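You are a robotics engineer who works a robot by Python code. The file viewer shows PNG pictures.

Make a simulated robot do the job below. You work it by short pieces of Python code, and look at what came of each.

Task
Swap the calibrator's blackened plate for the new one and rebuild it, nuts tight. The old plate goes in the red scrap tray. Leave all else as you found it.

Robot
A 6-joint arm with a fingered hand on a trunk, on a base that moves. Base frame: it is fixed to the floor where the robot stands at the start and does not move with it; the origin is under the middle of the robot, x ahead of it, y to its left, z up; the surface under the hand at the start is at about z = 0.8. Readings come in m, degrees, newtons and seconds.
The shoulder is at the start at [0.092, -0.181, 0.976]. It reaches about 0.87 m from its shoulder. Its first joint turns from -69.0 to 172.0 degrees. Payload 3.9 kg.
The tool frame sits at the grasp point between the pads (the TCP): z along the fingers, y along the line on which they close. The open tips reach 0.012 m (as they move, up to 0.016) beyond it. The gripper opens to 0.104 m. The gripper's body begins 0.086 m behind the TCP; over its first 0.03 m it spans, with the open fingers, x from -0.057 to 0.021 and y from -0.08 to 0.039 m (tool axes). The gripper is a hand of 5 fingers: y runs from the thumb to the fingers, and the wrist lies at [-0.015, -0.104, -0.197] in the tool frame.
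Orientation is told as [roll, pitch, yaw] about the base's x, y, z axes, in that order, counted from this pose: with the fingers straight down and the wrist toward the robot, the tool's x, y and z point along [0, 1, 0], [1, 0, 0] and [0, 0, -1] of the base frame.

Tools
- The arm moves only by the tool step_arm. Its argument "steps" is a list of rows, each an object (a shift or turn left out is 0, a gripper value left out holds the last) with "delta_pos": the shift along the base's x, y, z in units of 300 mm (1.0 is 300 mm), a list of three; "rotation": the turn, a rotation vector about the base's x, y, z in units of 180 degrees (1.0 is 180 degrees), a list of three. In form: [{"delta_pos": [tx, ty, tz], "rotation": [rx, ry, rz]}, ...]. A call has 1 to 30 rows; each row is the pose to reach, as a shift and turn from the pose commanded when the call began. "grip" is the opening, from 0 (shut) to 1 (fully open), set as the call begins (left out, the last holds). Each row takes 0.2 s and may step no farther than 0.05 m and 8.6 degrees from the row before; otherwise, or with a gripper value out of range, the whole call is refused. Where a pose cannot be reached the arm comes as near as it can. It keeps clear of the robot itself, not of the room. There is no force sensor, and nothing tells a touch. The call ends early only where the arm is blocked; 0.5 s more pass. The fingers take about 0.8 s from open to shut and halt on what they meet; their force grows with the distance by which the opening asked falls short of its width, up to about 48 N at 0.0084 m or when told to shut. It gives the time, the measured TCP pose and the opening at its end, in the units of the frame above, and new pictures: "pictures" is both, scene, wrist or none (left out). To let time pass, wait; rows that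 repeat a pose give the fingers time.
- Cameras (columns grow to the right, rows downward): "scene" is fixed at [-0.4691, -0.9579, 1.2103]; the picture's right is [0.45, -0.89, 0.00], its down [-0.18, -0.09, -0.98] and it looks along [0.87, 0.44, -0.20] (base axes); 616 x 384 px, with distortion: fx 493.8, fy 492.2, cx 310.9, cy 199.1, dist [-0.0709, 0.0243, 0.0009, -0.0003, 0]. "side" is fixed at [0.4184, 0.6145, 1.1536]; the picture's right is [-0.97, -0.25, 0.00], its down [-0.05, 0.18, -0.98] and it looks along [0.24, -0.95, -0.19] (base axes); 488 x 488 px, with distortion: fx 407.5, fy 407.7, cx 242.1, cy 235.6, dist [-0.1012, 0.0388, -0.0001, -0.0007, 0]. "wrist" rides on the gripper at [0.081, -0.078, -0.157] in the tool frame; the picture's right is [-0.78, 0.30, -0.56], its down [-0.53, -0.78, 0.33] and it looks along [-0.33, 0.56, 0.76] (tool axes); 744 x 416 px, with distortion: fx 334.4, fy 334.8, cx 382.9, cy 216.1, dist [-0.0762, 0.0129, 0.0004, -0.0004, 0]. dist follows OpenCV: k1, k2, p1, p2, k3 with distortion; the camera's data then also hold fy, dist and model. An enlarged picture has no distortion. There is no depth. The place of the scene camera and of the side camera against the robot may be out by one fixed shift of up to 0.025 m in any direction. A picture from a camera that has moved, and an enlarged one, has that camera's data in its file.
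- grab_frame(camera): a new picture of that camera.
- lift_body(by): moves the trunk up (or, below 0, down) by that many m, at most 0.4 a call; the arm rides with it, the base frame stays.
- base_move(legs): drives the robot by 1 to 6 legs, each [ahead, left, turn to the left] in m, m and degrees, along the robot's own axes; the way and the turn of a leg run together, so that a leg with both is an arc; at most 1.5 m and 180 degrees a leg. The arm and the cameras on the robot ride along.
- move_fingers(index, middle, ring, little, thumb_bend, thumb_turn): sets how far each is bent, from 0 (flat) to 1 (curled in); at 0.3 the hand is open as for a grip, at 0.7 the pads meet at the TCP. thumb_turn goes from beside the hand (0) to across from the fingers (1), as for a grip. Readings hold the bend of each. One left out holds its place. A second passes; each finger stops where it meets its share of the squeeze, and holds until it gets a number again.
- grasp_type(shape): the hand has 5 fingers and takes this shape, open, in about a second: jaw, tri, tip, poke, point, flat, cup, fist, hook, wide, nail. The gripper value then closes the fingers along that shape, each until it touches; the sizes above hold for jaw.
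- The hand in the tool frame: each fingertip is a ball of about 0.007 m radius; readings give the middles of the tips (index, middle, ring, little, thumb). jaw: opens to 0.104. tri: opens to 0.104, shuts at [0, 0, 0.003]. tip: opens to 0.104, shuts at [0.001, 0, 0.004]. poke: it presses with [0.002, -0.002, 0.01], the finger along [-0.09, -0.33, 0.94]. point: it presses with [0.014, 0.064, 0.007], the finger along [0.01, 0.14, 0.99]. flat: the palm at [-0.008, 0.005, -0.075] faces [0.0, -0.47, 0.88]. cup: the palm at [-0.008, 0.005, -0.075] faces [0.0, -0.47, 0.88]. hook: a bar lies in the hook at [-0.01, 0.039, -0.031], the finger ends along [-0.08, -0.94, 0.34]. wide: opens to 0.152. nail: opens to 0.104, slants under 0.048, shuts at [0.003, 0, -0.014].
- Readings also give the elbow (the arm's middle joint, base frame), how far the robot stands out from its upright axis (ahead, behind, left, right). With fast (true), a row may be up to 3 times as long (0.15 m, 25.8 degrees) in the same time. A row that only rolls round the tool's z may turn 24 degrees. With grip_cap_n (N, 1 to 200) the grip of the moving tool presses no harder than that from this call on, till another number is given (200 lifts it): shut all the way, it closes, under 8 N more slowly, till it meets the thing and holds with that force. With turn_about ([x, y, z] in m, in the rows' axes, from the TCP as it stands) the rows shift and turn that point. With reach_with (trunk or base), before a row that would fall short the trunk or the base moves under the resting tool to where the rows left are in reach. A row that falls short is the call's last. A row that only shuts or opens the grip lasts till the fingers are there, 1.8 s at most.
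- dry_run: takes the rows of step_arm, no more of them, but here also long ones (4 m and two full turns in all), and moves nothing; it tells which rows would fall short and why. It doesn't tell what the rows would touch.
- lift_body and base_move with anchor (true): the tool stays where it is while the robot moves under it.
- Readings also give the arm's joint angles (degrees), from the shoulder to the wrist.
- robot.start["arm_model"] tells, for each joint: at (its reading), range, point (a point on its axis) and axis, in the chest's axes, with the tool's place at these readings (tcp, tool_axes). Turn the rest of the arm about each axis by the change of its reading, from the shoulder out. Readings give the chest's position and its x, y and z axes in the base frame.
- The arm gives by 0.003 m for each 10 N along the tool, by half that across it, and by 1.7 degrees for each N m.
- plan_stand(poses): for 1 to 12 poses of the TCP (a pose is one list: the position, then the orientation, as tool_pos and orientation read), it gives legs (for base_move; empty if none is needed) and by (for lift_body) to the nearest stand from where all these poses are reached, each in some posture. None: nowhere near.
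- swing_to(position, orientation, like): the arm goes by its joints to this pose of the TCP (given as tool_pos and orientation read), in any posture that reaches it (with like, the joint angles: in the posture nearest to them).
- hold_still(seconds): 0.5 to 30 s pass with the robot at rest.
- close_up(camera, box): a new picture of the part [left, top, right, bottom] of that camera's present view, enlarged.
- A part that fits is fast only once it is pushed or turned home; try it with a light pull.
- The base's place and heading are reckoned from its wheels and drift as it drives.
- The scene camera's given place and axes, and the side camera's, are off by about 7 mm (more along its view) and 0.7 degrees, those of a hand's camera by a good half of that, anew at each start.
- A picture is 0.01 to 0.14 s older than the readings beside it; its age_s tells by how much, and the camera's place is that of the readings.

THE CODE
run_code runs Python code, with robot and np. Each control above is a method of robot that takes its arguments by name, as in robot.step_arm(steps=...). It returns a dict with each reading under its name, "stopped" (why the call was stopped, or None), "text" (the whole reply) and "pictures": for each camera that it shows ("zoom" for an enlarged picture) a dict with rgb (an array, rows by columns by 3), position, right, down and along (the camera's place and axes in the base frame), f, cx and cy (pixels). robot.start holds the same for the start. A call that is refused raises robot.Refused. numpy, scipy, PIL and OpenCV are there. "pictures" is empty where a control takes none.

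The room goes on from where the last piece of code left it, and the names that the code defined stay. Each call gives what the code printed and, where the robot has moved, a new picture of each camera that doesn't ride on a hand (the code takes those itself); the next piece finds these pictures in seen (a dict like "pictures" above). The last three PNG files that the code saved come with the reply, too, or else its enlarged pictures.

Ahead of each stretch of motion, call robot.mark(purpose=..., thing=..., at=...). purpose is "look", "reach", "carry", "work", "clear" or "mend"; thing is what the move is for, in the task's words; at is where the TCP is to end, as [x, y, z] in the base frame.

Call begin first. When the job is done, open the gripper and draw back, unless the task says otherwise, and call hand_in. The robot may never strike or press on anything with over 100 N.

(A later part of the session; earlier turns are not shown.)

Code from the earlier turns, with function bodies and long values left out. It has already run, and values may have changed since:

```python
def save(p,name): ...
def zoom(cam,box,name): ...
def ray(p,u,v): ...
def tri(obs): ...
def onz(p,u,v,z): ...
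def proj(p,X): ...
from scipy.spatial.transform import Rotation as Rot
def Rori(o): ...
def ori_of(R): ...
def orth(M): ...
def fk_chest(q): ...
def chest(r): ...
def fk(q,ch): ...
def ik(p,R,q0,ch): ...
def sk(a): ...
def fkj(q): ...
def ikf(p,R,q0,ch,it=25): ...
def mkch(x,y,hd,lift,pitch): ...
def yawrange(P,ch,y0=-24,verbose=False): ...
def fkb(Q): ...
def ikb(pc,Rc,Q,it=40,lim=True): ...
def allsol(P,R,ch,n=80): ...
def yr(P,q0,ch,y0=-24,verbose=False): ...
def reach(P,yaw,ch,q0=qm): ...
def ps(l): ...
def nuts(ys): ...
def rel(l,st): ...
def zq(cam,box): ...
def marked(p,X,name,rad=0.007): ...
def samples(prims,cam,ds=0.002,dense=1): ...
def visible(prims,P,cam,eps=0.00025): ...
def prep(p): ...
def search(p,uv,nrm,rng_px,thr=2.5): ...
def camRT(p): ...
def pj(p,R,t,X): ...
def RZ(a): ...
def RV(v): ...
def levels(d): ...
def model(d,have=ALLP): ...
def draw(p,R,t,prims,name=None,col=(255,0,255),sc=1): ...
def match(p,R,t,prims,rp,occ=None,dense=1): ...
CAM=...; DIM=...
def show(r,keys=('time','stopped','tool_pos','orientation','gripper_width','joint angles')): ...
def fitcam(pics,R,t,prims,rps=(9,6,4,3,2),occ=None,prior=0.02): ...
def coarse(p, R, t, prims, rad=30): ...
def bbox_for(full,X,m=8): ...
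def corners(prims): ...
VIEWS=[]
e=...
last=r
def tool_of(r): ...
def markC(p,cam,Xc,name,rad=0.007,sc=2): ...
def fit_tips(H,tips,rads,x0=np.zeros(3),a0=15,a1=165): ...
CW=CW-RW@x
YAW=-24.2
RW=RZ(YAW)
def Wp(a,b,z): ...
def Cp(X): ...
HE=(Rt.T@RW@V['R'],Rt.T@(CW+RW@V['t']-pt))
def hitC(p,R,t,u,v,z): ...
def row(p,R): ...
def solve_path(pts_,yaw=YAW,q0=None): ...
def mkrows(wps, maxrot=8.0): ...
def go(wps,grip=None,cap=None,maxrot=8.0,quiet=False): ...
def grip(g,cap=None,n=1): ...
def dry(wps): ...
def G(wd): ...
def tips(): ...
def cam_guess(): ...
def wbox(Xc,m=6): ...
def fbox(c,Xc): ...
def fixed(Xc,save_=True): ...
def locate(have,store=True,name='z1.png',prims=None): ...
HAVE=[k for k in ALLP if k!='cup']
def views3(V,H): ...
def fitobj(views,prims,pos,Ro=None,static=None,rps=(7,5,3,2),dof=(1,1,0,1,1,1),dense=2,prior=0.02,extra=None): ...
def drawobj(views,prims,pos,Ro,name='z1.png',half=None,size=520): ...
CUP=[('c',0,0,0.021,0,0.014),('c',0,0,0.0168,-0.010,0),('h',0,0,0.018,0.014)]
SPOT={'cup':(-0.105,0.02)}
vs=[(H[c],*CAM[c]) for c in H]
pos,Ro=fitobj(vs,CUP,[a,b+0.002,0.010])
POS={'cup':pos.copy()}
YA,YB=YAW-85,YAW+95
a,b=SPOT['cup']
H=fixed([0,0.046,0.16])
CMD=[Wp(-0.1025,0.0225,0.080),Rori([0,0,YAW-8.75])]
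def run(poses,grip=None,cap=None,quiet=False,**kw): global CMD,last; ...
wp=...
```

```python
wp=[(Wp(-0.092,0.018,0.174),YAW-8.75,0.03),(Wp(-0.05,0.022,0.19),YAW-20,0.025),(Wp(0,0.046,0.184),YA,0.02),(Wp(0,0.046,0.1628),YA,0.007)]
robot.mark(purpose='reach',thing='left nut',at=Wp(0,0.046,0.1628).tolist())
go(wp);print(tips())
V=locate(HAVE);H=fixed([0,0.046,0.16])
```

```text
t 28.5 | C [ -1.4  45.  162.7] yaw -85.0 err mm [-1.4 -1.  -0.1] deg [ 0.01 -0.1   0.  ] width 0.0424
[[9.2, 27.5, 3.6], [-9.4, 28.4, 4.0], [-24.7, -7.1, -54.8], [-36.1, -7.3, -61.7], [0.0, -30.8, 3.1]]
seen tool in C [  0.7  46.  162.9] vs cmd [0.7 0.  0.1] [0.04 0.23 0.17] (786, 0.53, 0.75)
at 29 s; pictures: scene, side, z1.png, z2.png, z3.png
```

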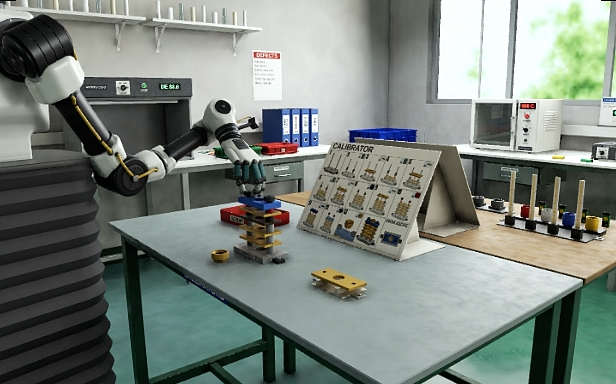

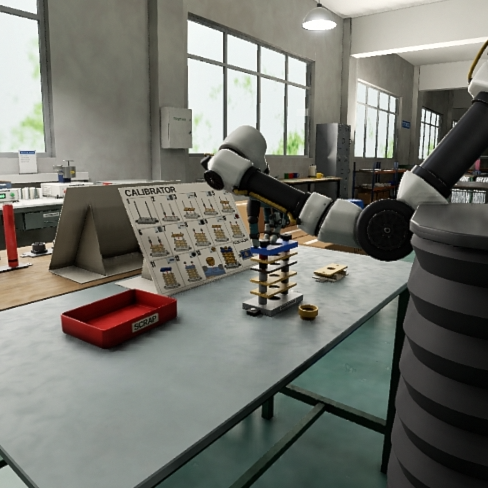

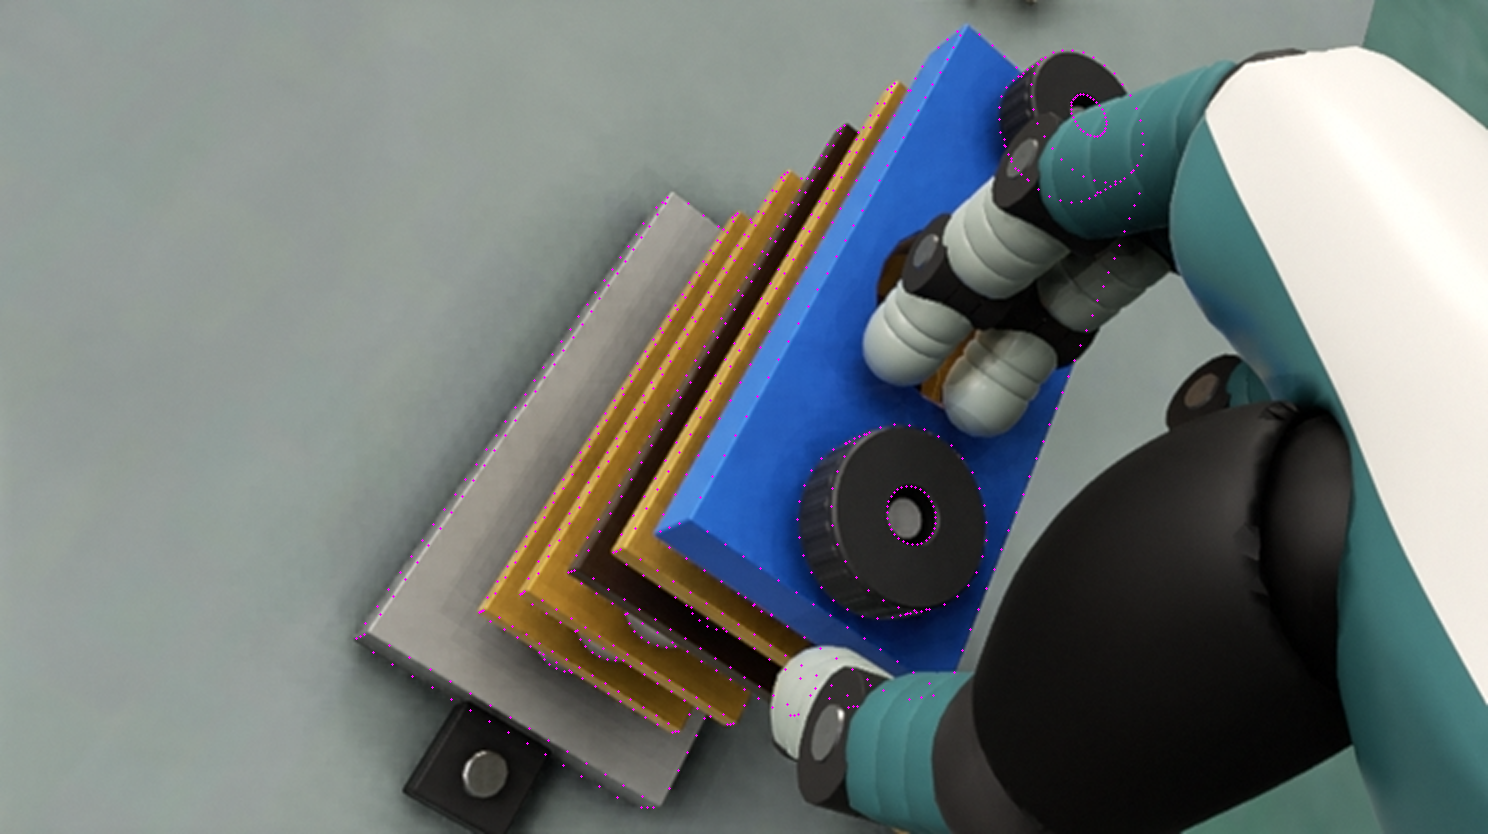

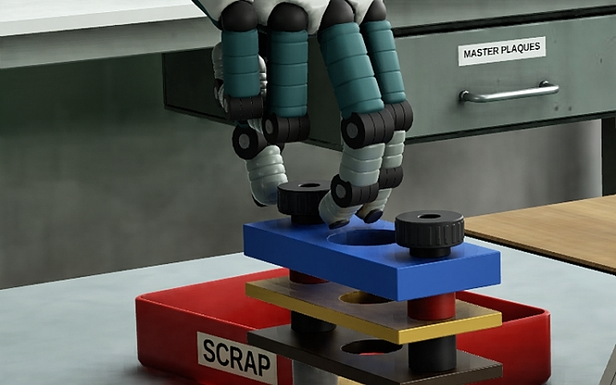

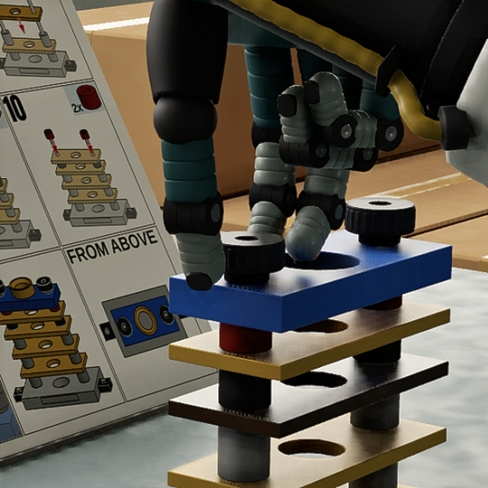

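```python
NUT=[('c',0,0,0.0083,0,0.0058),('c',0,0,0.014,0.0058,0.016),('h',0,0,0.0044,0.016)]
BASEM=[k for k in HAVE if k not in('nL','nR')]
def nutfit(b,z,V=None,H=None,have=None,name='z1.png',dof=(0,0,0,1,1,1)):
    vs=([(V['pics'][0],V['R'],V['t'])] if V else [])+[(H[c],*CAM[c]) for c in H]
    pos,Ro=fitobj(vs,NUT,[0,b,z],static=model(DIM,have or BASEM),dof=dof,rps=(5,3,2));drawobj(vs,NUT,pos,Ro,name,half=1.1);return pos,Ro
nutfit(0.046,0.148,V,H)
robot.mark(purpose='work',thing='left nut',at=Wp(0,0.046,0.1634).tolist())
grip(0,cap=35);print(tips())
Vg=locate(HAVE,name=None);save(zq('wrist',wbox(np.array([[-.03,0.016,0.16],[.03,0.076,0.16],[.03,0.016,0.16],[-.03,0.076,0.16]]),0)),'z2.png')
go([(Wp(0,0.046,0.1628),YA+12,0.01)],maxrot=6.1)
go([(Wp(0,0.046,0.1634),YB,0.01)],maxrot=12.1);print(tips())
V=locate(BASEM+['nR'],name=None);H=fixed([0,0.046,0.16],False);nutfit(0.046,0.1486,V,H);save(V['pics'][0],'z3.png')
```

```text
obj at [ -0.01  45.97 147.92] rot [0. 0. 0.] n 618 med 0.37 in 0.80
t 30.5 | C [ -1.3  47.4 162.2] yaw -84.9 err mm [-1.3  1.4 -0.6] deg [0.29 0.13 0.1 ] width 0.0167
[[10.4, 16.2, 3.8], [-11.3, 14.8, 1.7], [-25.0, -7.4, -62.2], [-35.6, -8.3, -66.7], [0.0, -15.9, 2.4]]
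seen tool in C [ -2.3  44.9 161.2] vs cmd [-2.3 -1.1 -1.6] [ 0.61 -0.21  0.15] (694, 0.51, 0.6)
t 31.3 | C [ -3.1  47.6 162.2] yaw -73.3 err mm [-3.1  1.6 -0.6] deg [-0.06  0.19 -0.3 ] width 0.0151
t 34.5 | C [  2.7  45.6 163.7] yaw 95.3 err mm [ 2.7 -0.4  0.3] deg [-0.2  -0.02  0.3 ] width 0.0174
[[6.5, 16.9, 3.1], [-7.6, 14.9, 2.2], [-25.2, -3.5, -65.1], [-37.8, -5.4, -70.5], [3.6, -17.6, 3.4]]
seen tool in C [ -1.9  45.4 165.2] vs cmd [-1.9 -0.6  1.8] [ 0.07 -0.96  0.18] (303, 0.68, 0.55)
  obj at [ -0.15  45.91 148.45] rot [0. 0. 0.] n 486 med 0.56 in 0.62
at 35 s; pictures: scene, side, z2.png, z1.png, z3.png
```

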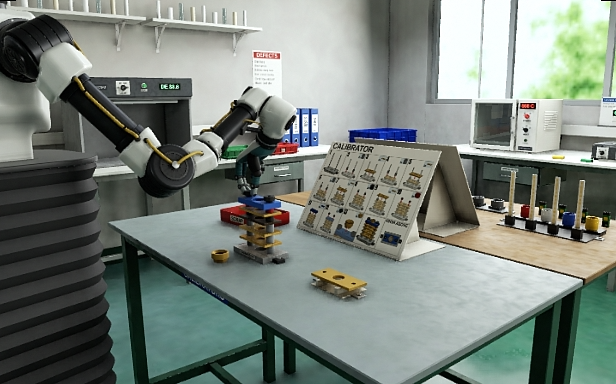

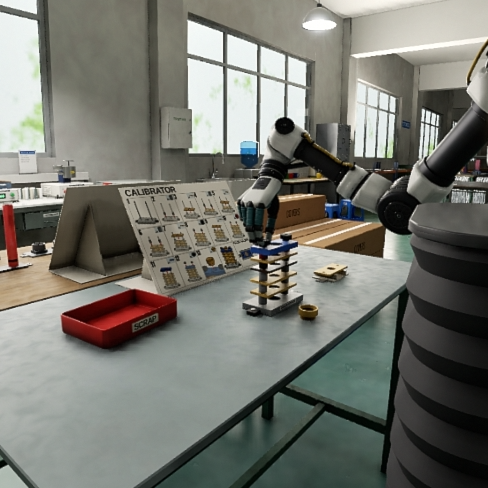

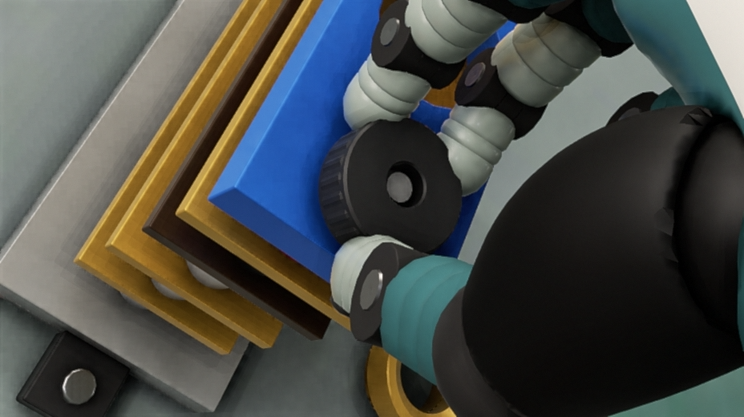

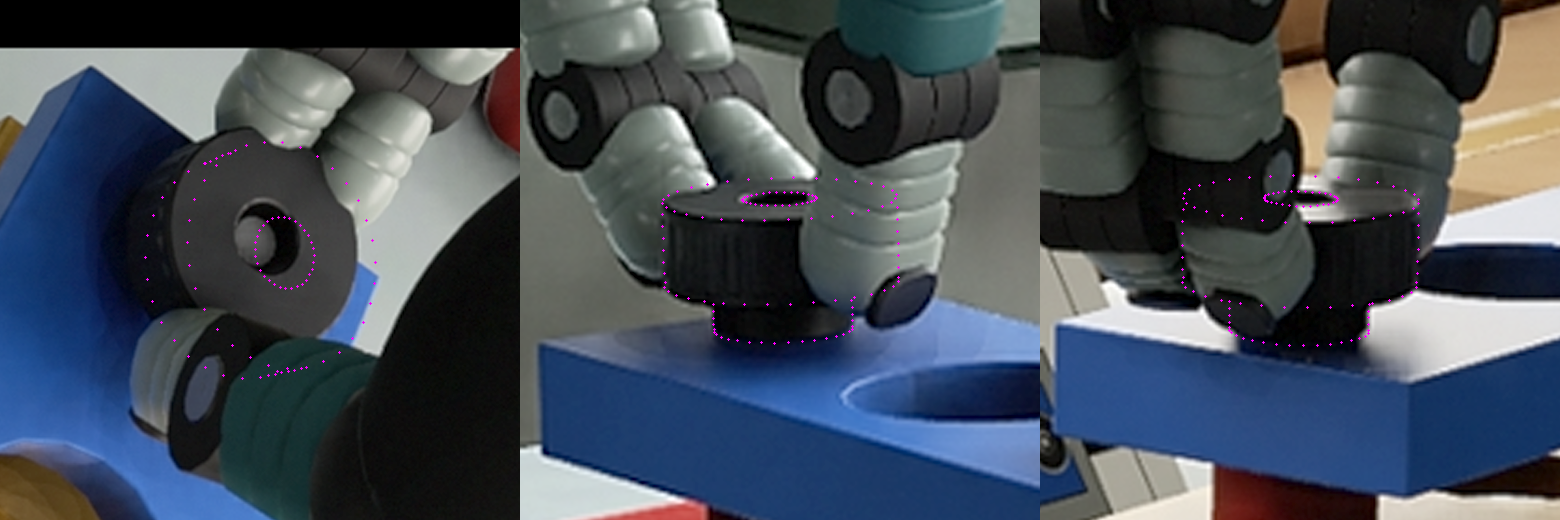

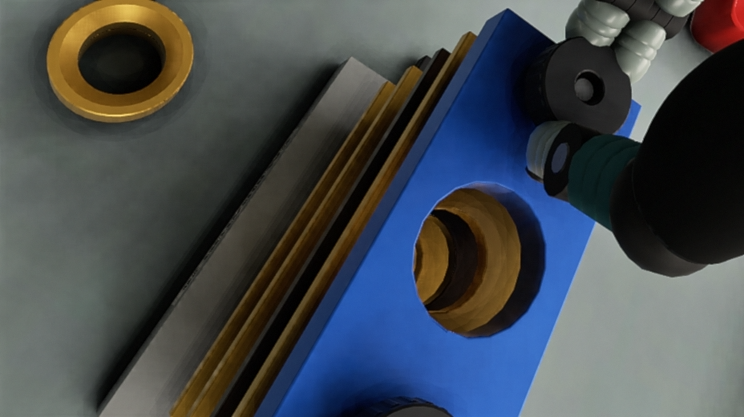

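```python
VIEWS.pop();VIEWS.pop()
def cam_guess():
    Rt,pt=tool_of(last);return RW.T@Rt@HE[0],RW.T@(pt+Rt@HE[1]-CW)
def locate(have,store=True,name='z1.png',prims=None,extra=None):
    prims=prims or model(DIM,have);R,t=cam_guess();P=corners(prims)
    if extra is not None:P=np.vstack([P,extra])
    p=zq('wrist',wbox(P))
    R,b=coarse(p,R,t,prims,14)
    R,t,q=fitcam([p],R,t,prims,rps=(8,6,4,3,2))
    Rt=RW@R@HE[0].T;pt=CW+RW@t-Rt@HE[1]
    print('  seen tool in C',(Cp(pt)*1e3).round(1),'vs cmd',((pt-CMD[0])@RW*1e3).round(1),np.degrees(RW.T@Rot.from_matrix(Rt@CMD[1].T).as_rotvec()).round(2),q)
    if name:draw(p,R,t,prims,name,sc=2)
    V=dict(R=R,t=t,nom=camRT(p),tool=(last['tool_pos'],last['orientation']),cmd=[CMD[0].copy(),CMD[1].copy()],pics=[p],have=list(have),q=q,seen=(Rt,pt))
    if store:VIEWS.append(V)
    return V
OFFN=np.array([0.0022,0.0005,0])
def npose(b,z,yaw,off=None,a=0):
    R=Rori([0,0,yaw]);return (Wp(a,b,z)-R@(OFFN if off is None else off),R)
def arc(b,z0,z1,y0,y1,step):
    n=int(np.ceil(abs(y1-y0)/step-1e-6));return [npose(b,z0+(z1-z0)*k/n,y0+(y1-y0)*k/n) for k in range(1,n+1)]
def here(): return [(CMD[0].copy(),CMD[1].copy())]
def zC(): return Cp(CMD[0])[2]
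def stroke(b,zn,y0,y1,dz,cap=16,step=15,quiet=False):
    # zn: underside of the nut; lets go, turns back to y0, grips and turns to y1
    z=zn+0.0148;yc=ori_of(CMD[1])[2]
    run(here()+arc(b,zC(),z,yc,y0,22.6),grip=G(0.040),quiet=True)
    run(here()+arc(b,z,z+dz,y0,y1,step),grip=0,cap=cap,quiet=quiet)
zn=0.1485
for i in range(2):
    stroke(0.046,zn,YA,YB,0.0012);print(tips())
    H=fixed([0,0.046,0.16],False);pos,_=nutfit(0.046,zn+0.0006,None,H);zn=pos[2]
V=locate(BASEM+['nR'],name='z2.png')
```

```text
Traceback (most recent call last):
  File "code34", line 31, in <module>
    stroke(0.046,zn,YA,YB,0.0012);print(tips())
    ~~~~~~^^^^^^^^^^^^^^^^^^^^^^^
  File "code34", line 27, in stroke
    run(here()+arc(b,zC(),z,yc,y0,22.6),grip=G(0.040),quiet=True)
    ~~~^^^^^^^^^^^^^^^^^^^^^^^^^^^^^^^^^^^^^^^^^^^^^^^^^^^^^^^^^^
  File "code31", line 12, in run
    r=robot.step_arm(steps=rows,**kw);last=r
Refused: row 2 steps farther than a row can; nothing moved
at 35 s; pictures: scene, side
```

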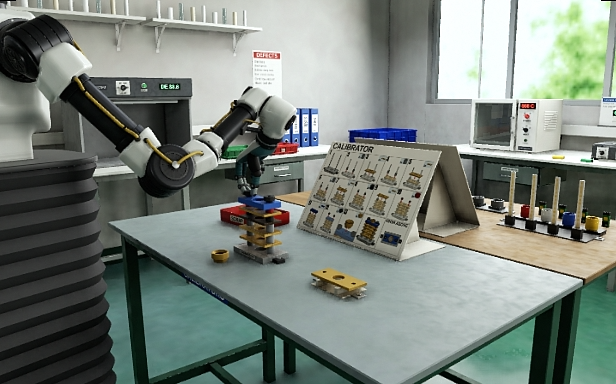

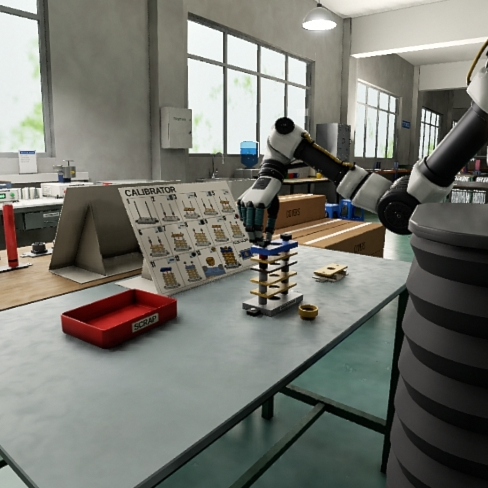

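```python
def arc_to(b,z1,y1,step,a=0):
    y0=ori_of(CMD[1])[2];n=int(np.ceil(abs(y1-y0)/step-1e-6));z0=zC();d=CMD[0]-npose(b,z0,y0,a=a)[0];out=[]
    for k in range(1,n+1):
        p,R=npose(b,z0+(z1-z0)*k/n,y0+(y1-y0)*k/n,a=a);out.append((p+d*(1-k/n),R))
    return out
def stroke(b,zn,y0,y1,dz,cap=16,step=15,quiet=False):
    z=zn+0.0148
    run(here()+arc_to(b,z,y0,22.6),grip=G(0.040),quiet=True)
    run(here()+arc_to(b,z+dz,y1,step),grip=0,cap=cap,quiet=quiet)
for i in range(2):
    stroke(0.046,zn,YA,YB,0.0012);print(tips())
    H=fixed([0,0.046,0.16],False);pos,_=nutfit(0.046,zn+0.0006,None,H);zn=pos[2]
V=locate(BASEM+['nR'],name='z2.png')
```

```text
t 42.3 | C [  3.1  46.2 162.6] yaw 95.3 err mm [ 0.8  0.5 -1.9] deg [-0.01  0.1   0.3 ] width 0.02
[[9.0, 17.6, 3.5], [-9.3, 13.9, 2.6], [-25.0, -5.6, -64.2], [-36.5, -5.2, -69.7], [0.2, -17.5, 3.3]]
  obj at [ -0.1   46.13 149.07] rot [0. 0. 0.] n 402 med 0.46 in 0.72
Traceback (most recent call last):
  File "code35", line 12, in <module>
    stroke(0.046,zn,YA,YB,0.0012);print(tips())
    ~~~~~~^^^^^^^^^^^^^^^^^^^^^^^
  File "code35", line 9, in stroke
    run(here()+arc_to(b,z,y0,22.6),grip=G(0.040),quiet=True)
    ~~~^^^^^^^^^^^^^^^^^^^^^^^^^^^^^^^^^^^^^^^^^^^^^^^^^^^^^
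  File "code31", line 9, in run
    if 'every row is in reach' not in tx: raise RuntimeError('not run: '+tx)
                                          ^^^^^^^^^^^^^^^^^^^^^^^^^^^^^^^^^^
RuntimeError: not run: would fall short: row 9 (row 9: joint 5 at its end (1 is at the shoulder); short by 0.002 m and 170.0 degrees; another posture of the arm reaches the last pose; with reach_with the robot looks for a place from which the rows are in reach)
at 42 s; pictures: scene, side, z1.png
```

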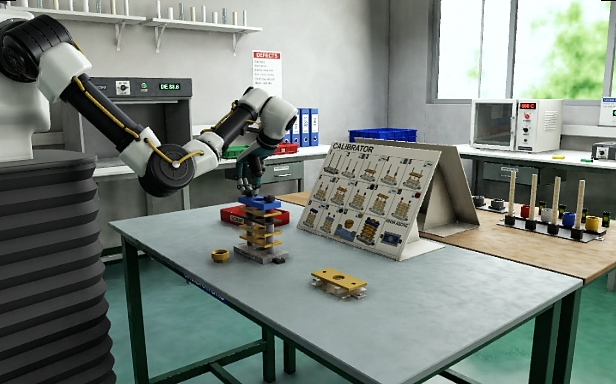

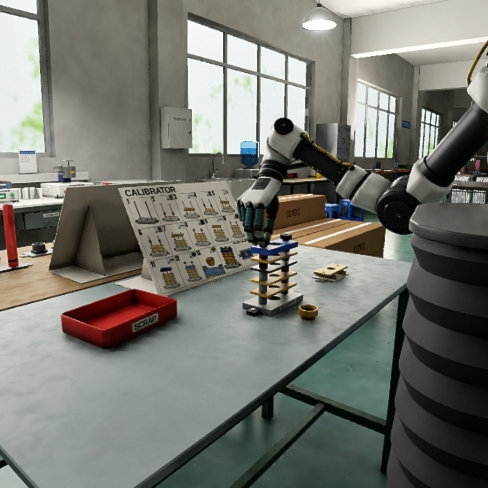

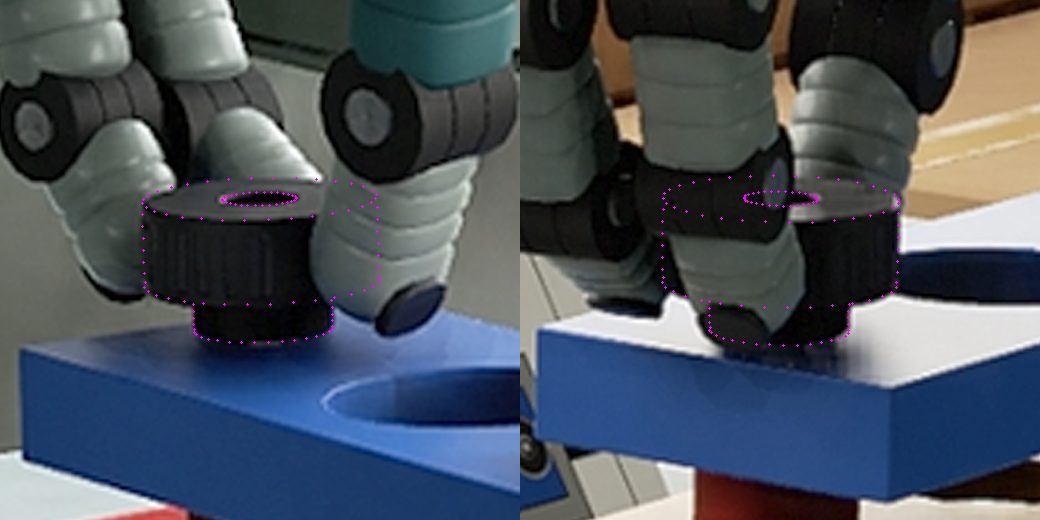

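```python
def rows_of(poses):
    out=[];prev=np.zeros(3)
    for p,R in poses:
        rv=Rot.from_matrix(R@CMD[1].T).as_rotvec();n=np.linalg.norm(rv)
        if n>2:
            alt=rv*(n-2*np.pi)/n
            if np.linalg.norm(alt-prev)<np.linalg.norm(rv-prev):rv=alt
        prev=rv;out.append({'delta_pos':((np.array(p)-CMD[0])/0.3).tolist(),'rotation':(rv/np.pi).tolist()})
    return out
def run(poses,grip=None,cap=None,quiet=False,**kw):
    global last,CMD
    assert len(poses)<=30,len(poses)
    rows=rows_of(poses)
    tx=robot.dry_run(steps=rows)['text'].split('\n')[0]
    if 'every row is in reach' not in tx: raise RuntimeError('not run: '+tx)
    if grip is not None:kw['grip']=float(grip)
    if cap is not None:kw['grip_cap_n']=cap
    r=robot.step_arm(steps=rows,**kw);last=r
    CMD=[poses[-1][0].copy(),poses[-1][1].copy()]
    Rt,pt=tool_of(r);e=(pt-CMD[0])@RW*1e3;ea=np.degrees(RW.T@Rot.from_matrix(Rt@CMD[1].T).as_rotvec())
    if not quiet or r['stopped']:print('t %.1f'%r['time'],'| C',(Cp(pt)*1e3).round(1),'yaw %.1f'%(r['orientation'][2]-YAW),'err mm',e.round(1),'deg',ea.round(2),'width',r['gripper_width'])
    if r['stopped'] or np.linalg.norm(e)>8 or 'out of reach' in r['text']:print(r['text']);raise RuntimeError('stopped or off')
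    return r
YA,YB=YAW-84.5,YAW+95
def stroke(b,zn,y0,y1,dz,cap=14,step=15,quiet=False):
    z=zn+0.0156
    run(here()+arc_to(b,z,y0,22.6),grip=G(0.040),quiet=True)
    run(here()+arc_to(b,z+dz,y1,step),grip=0,cap=cap,quiet=quiet)
NS={'L':2}
def unscrew(b,key,n,dz=0.0016):
    global zn,H
    for i in range(n):
        stroke(b,zn,YA,YB,dz);NS[key]+=1
        H=fixed([0,b,0.16],False);pos,_=nutfit(b,zn+0.0009,None,H);d=pos[2]-zn;zn=pos[2];print('  half turns',NS[key],'rise %.2f'%(d*1e3))
        if d>0.00105 or d<0.0003:print('differs');break
unscrew(0.046,'L',4)
V=locate(BASEM+['nR'],name='z2.png')
```

```text
t 49.4 | C [  0.6  44.9 164.6] yaw 95.4 err mm [-1.6 -0.8 -1.7] deg [ 0.02 -0.2   0.4 ] width 0.0208
  obj at [ -0.11  45.99 149.69] rot [0. 0. 0.] n 399 med 0.48 in 0.64
  half turns 3 rise 0.63
t 56.5 | C [  1.7  45.1 165. ] yaw 95.2 err mm [-0.5 -0.6 -1.9] deg [ 0.01 -0.1   0.2 ] width 0.0202
  obj at [ -0.04  46.01 150.25] rot [0. 0. 0.] n 390 med 0.48 in 0.67
  half turns 4 rise 0.56
t 63.6 | C [  2.6  45.6 165.4] yaw 95.0 err mm [ 0.4 -0.1 -2.1] deg [0.29 0.13 0.  ] width 0.0198
  obj at [  0.54  46.15 150.81] rot [0. 0. 0.] n 409 med 0.52 in 0.66
  half turns 5 rise 0.56
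t 71.2 | C [  2.9  46.4 166.9] yaw 95.0 err mm [ 0.6  0.7 -1.1] deg [0.08 0.21 0.  ] width 0.019
  obj at [  0.    46.12 151.46] rot [0. 0. 0.] n 409 med 0.47 in 0.68
  half turns 6 rise 0.65
  seen tool in C [  2.5  46.  167.1] vs cmd [ 0.2  0.3 -0.9] [ 0.14 -0.1   0.07] (416, 0.18, 0.9)
at 71 s; pictures: scene, side, z1.png, z2.png
```

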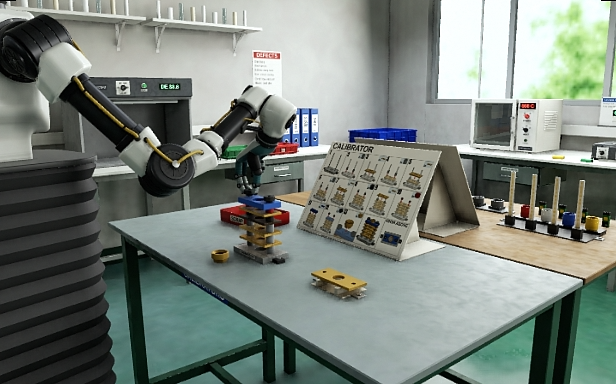

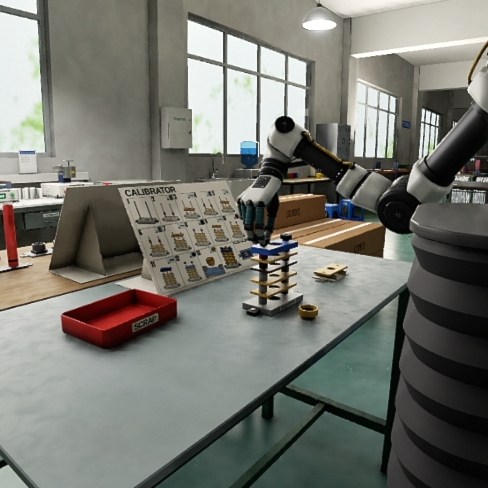

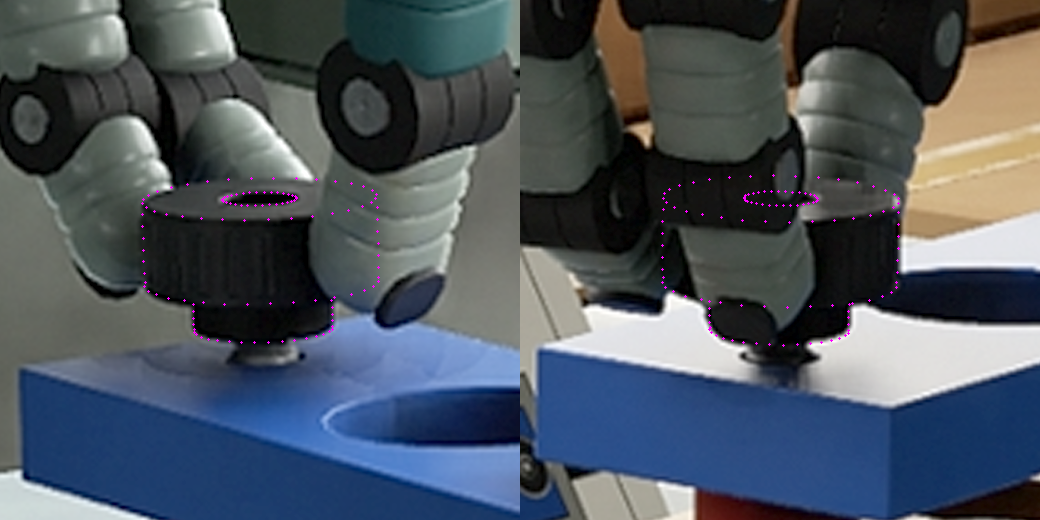

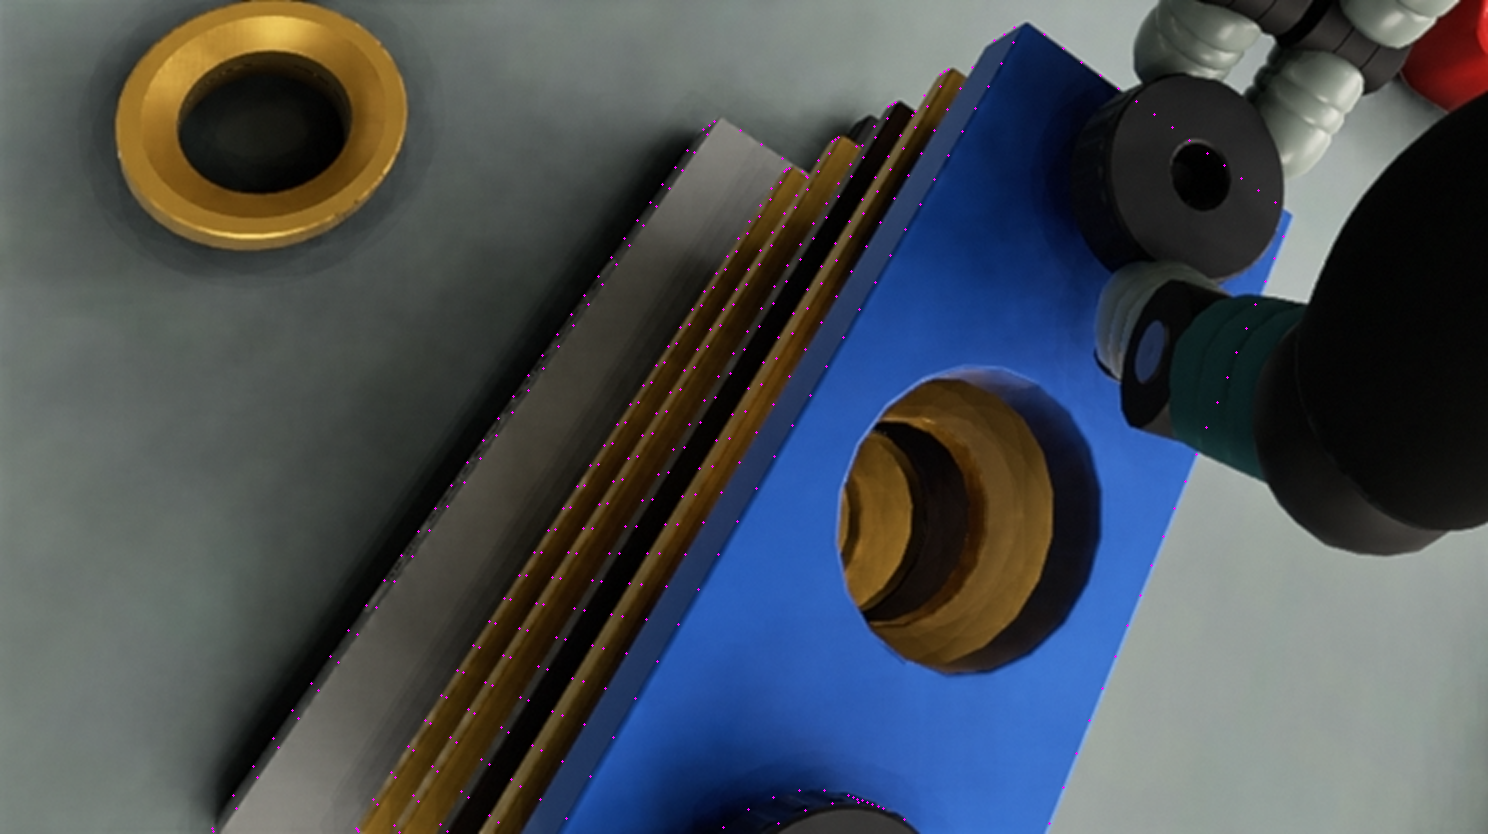

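```python
unscrew(0.046,'L',6)
```

```text
t 78.6 | C [  3.4  45.3 168.3] yaw 95.1 err mm [ 1.1 -0.4 -0.4] deg [ 0.32 -0.17  0.1 ] width 0.0193
  obj at [ -0.08  46.12 152.09] rot [0. 0. 0.] n 396 med 0.43 in 0.73
  half turns 7 rise 0.62
t 85.8 | C [  1.4  44.3 168.2] yaw 95.5 err mm [-0.8 -1.4 -1.1] deg [ 0.11 -0.09  0.5 ] width 0.0207
  obj at [ -0.06  46.01 152.71] rot [0. 0. 0.] n 410 med 0.46 in 0.70
  half turns 8 rise 0.63
t 92.6 | C [  0.8  45.3 167.8] yaw 95.2 err mm [-1.5 -0.4 -2.1] deg [ 0.42 -0.16  0.2 ] width 0.0189
  obj at [  0.36  46.19 153.92] rot [0. 0. 0.] n 408 med 0.55 in 0.64
  half turns 9 rise 1.20
differs
at 93 s; pictures: scene, side, z1.png
```

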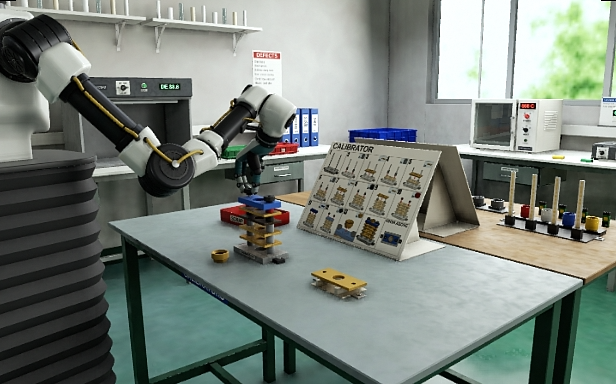

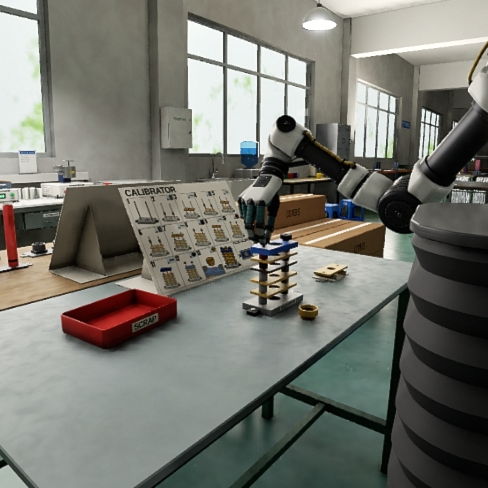

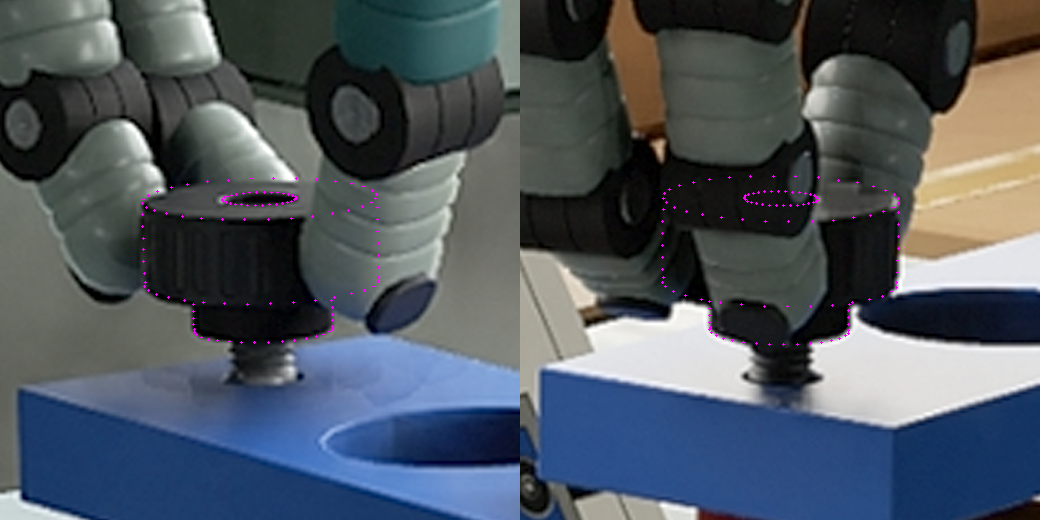

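```python
robot.mark(purpose='carry',thing='left nut',at=Wp(0.14,0.155,0.0156).tolist())
def up(dz,st=0.004,**k): return go([(CMD[0]+[0,0,dz],CMD[1],st)],**k)
up(0.004,0.002)
H=fixed([0,0.046,0.16],False);pos,_=nutfit(0.046,zn+0.004,None,H)
if pos[2]>zn+0.003:
    up(0.012,0.005);H=fixed([0,0.046,0.165],True)
    V=locate(BASEM+['nR'],name=None,extra=np.array([[0.02,0.07,0.19],[-0.02,0.07,0.19]]));pos,Ro=nutfit(0.046,pos[2]+0.012,V,H,dof=(1,1,0,1,1,1))
```

```text
t 93.4 | C [  1.7  46.3 173.7] yaw 95.1 err mm [-0.5  0.6 -0.2] deg [ 0.42 -0.16  0.1 ] width 0.0188
  obj at [  0.81  46.16 157.07] rot [0. 0. 0.] n 397 med 0.61 in 0.60
t 95.2 | C [  2.2  45.  185.7] yaw 94.7 err mm [-0.1 -0.7 -0.2] deg [ 0.2   0.02 -0.3 ] width 0.0194
  seen tool in C [  2.4  45.4 185.3] vs cmd [ 0.2 -0.3 -0.6] [ 0.3  -0.18 -0.1 ] (426, 0.21, 0.88)
  obj at [  1.83  46.08 170.15] rot [-1.19  0.58 -0.02] n 591 med 0.59 in 0.62
at 95 s; pictures: scene, side, z2.png, z3.png, z1.png
```

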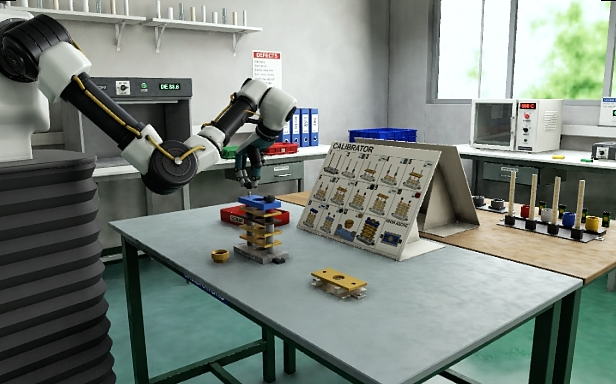

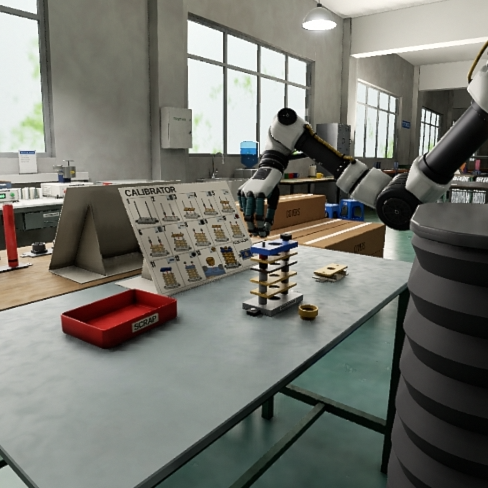

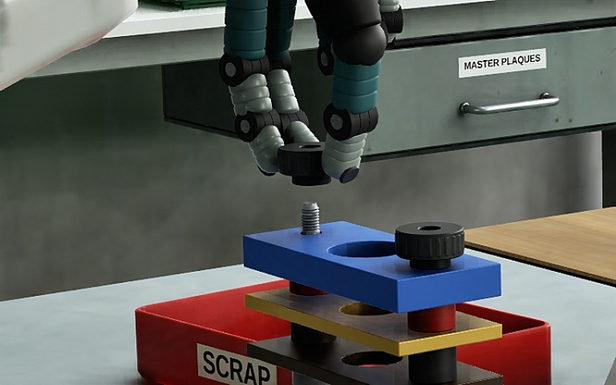

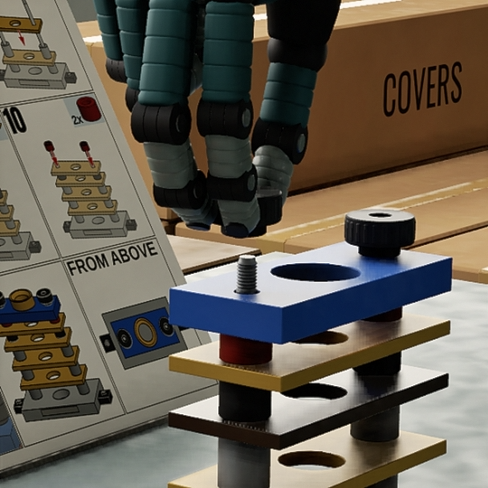

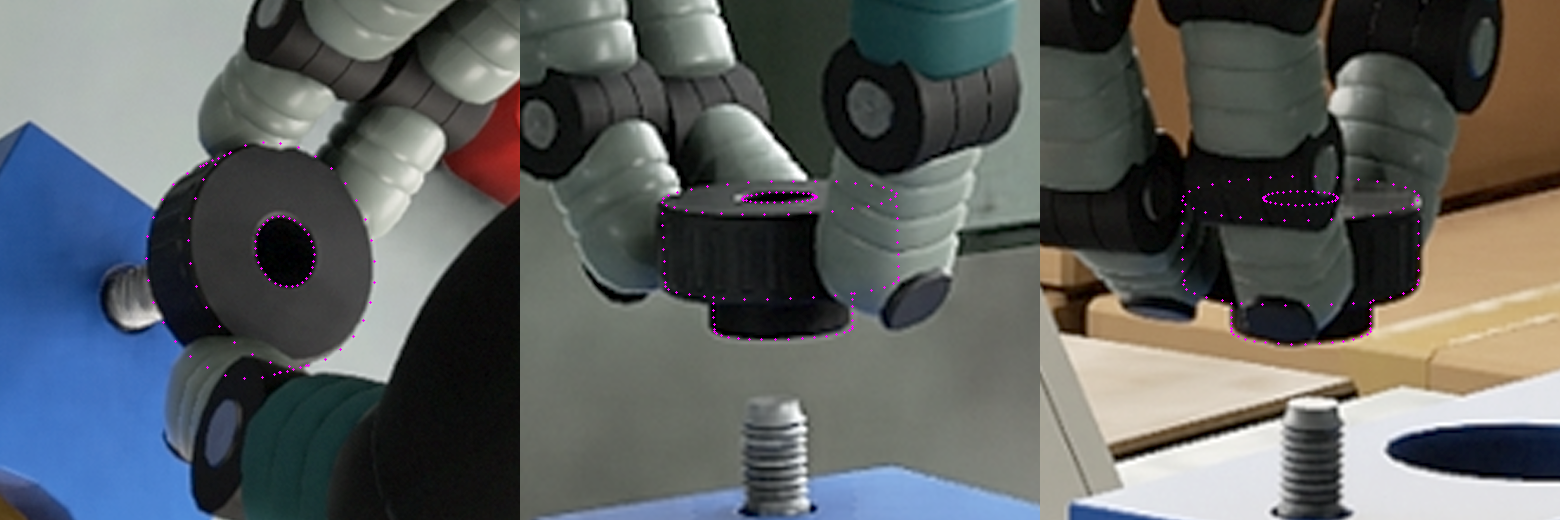

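```python
OFFN=np.array([0.001,0.0005,0])
SPOT.update(nL=(0.14,0.16),nR=(0.14,0.118))
a,b=SPOT['nL']
wp=[(Wp(0.06,0.09,0.19),YAW+45,0.02),(Wp(0.125,0.15,0.13),YAW+5,0.03),(Wp(a,b,0.04),YAW,0.03),(Wp(a,b,0.02),YAW,0.01),(Wp(a,b,0.0154),YAW,0.003)]
robot.mark(purpose='carry',thing='left nut',at=Wp(a,b,0.0154).tolist())
go(wp);print(tips())
H=fixed([a,b,0.02],True)
w=robot.grab_frame(camera='wrist')['pictures']['wrist']
vs=[(H[c],*CAM[c]) for c in ('side',)];pos,Ro=fitobj(vs,NUT,[a,b,0.0],dof=(0,0,0,1,0,1));drawobj(vs,NUT,pos,Ro,half=1.2)
```

```text
t 99.5 | C [138.9 159.   14.9] yaw 0.4 err mm [-1.1 -1.  -0.5] deg [-0.2 -0.   0.4] width 0.0194
[[7.6, 16.8, 4.4], [-8.9, 16.0, 3.8], [-25.1, -4.2, -63.7], [-36.9, -6.3, -70.7], [0.0, -17.8, 3.2]]
  obj at [141.49 160.     0.04] rot [0. 0. 0.] n 206 med 0.52 in 0.67
at 100 s; pictures: scene, side, z2.png, z3.png, z1.png
```

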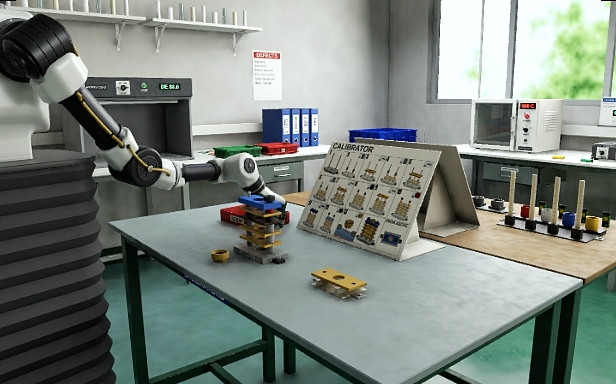

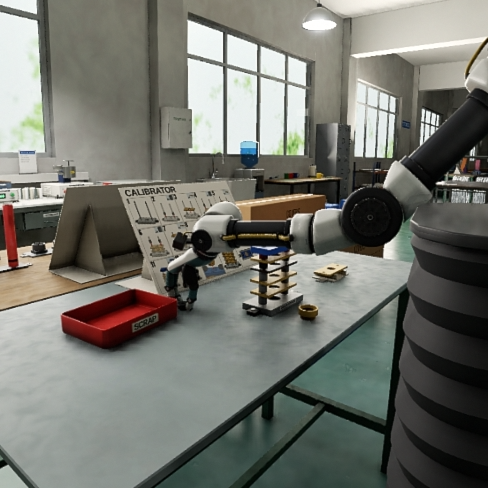

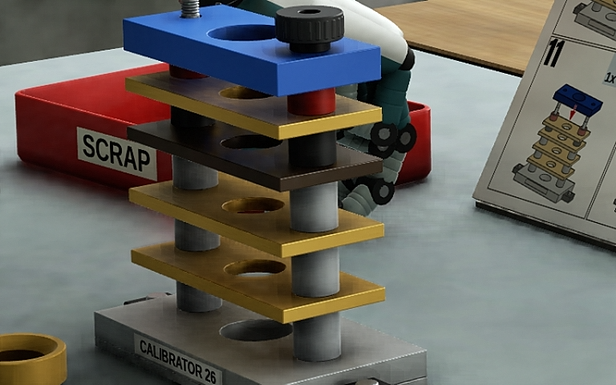

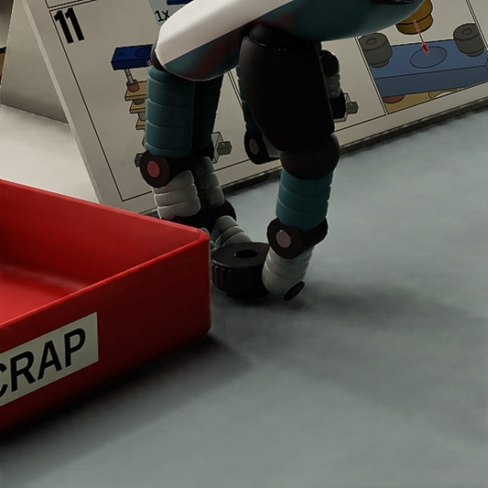

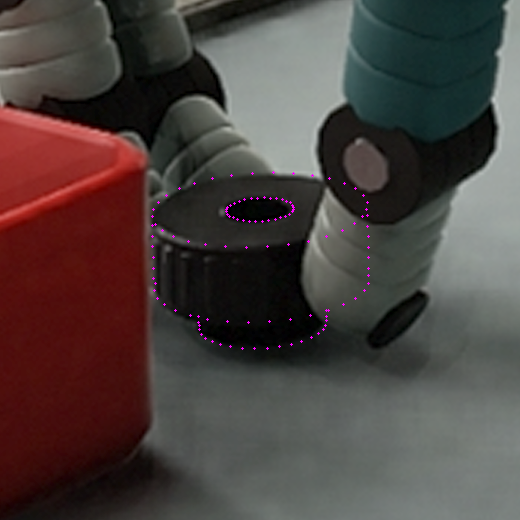

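```python
def release(thing,wd,dz,st=0.022):
    p=CMD[0].copy();robot.mark(purpose='clear',thing=thing,at=(p+[0,0,dz]).tolist())
    return run(here()+mkrows([(p+[0,0,0.006],CMD[1],0.006),(p+[0,0,dz],CMD[1],st)]),grip=G(wd))
POS['nL']=pos.copy();GRAB={'nL':here()[0]}
release('left nut',0.040,0.04)
pR,RR=npose(-0.046,0.1636,YA)
robot.mark(purpose='reach',thing='right nut',at=pR.tolist())
go([(Wp(0.12,0.13,0.15),YAW-10,0.035),(Wp(0.06,0.04,0.192),YAW-45,0.03),(pR+[0,0,0.022],YA,0.025),(pR,YA,0.008)])
HAVE=[k for k in HAVE if k!='nL']
V=locate(HAVE,name='z2.png')
e=V['seen'][1]-CMD[0]
assert np.linalg.norm(e)<0.002
robot.mark(purpose='work',thing='right nut',at=npose(-0.046,0.169,YB)[0].tolist())
run(here()+arc_to(-0.046,0.1636,YA+12,6.1)+[npose(-0.046,0.1636+0.0008*k/12,YA+12+(YB-YA-12)*k/12) for k in range(1,13)],grip=0,cap=30)
H=fixed([0,-0.046,0.16],False);pos,_=nutfit(-0.046,0.1486,None,H);zn=pos[2];NS['R']=1
```

```text
t 101.7 | C [139.4 160.1  54.6] yaw 0.4 err mm [-0.6  0.1 -0.8] deg [-0.2 -0.   0.4] width 0.04
Traceback (most recent call last):
  File "code40", line 9, in <module>
    go([(Wp(0.12,0.13,0.15),YAW-10,0.035),(Wp(0.06,0.04,0.192),YAW-45,0.03),(pR+[0,0,0.022],YA,0.025),(pR,YA,0.008)])
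    ~~^^^^^^^^^^^^^^^^^^^^^^^^^^^^^^^^^^^^^^^^^^^^^^^^^^^^^^^^^^^^^^^^^^^^^^^^^^^^^^^^^^^^^^^^^^^^^^^^^^^^^^^^^^^^^^^
  File "code26", line 25, in go
    def go(wps,grip=None,cap=None,maxrot=8.0,quiet=False): return run(mkrows(wps,maxrot),grip,cap,quiet)
                                                                  ~~~^^^^^^^^^^^^^^^^^^^^^^^^^^^^^^^^^^^
  File "code36", line 16, in run
    if 'every row is in reach' not in tx: raise RuntimeError('not run: '+tx)
                                          ^^^^^^^^^^^^^^^^^^^^^^^^^^^^^^^^^^
RuntimeError: not run: would fall short: row 13, 14 (row 13: joint 5 at its end (1 is at the shoulder); short by 0.008 m and 3.0 degrees; another posture of the arm reaches the last pose; with reach_with the robot looks for a place from which the rows are in reach)
at 102 s; pictures: scene, side
```

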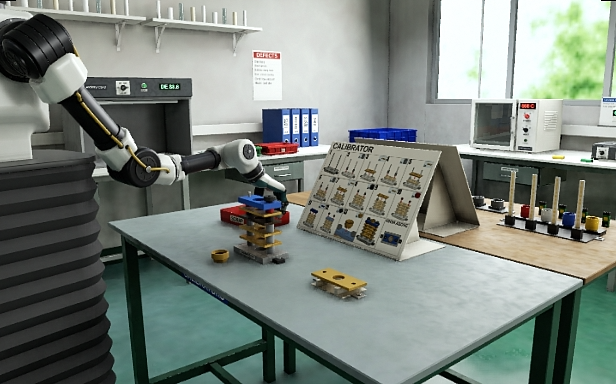

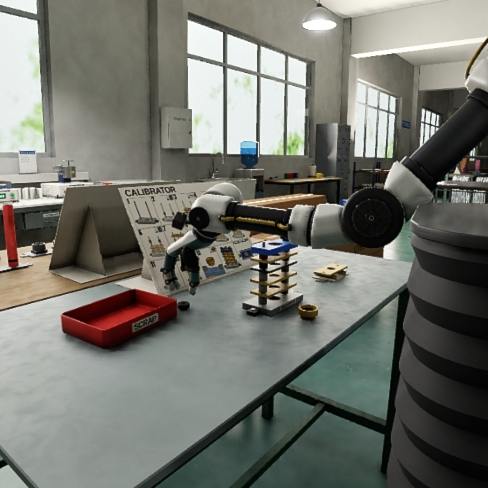

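```python
for z in(0.1636,0.171):
    for y in(-84.5,-82,-80,95,97,99):
        print(z,y,robot.dry_run(steps=rows_of([npose(-0.046,0.19,YAW),npose(-0.046,z,YAW+y/2),npose(-0.046,z,YAW+y)]))['text'][:60].split('\n')[0])
```

```text
0.1636 -84.5 every row is in reach
0.1636 -82 every row is in reach
0.1636 -80 every row is in reach
0.1636 95 every row is in reach
0.1636 97 every row is in reach
0.1636 99 every row is in reach
0.171 -84.5 every row is in reach
0.171 -82 every row is in reach
0.171 -80 every row is in reach
0.171 95 every row is in reach
0.171 97 every row is in reach
0.171 99 every row is in reach
at 102 s; pictures: scene, side
```

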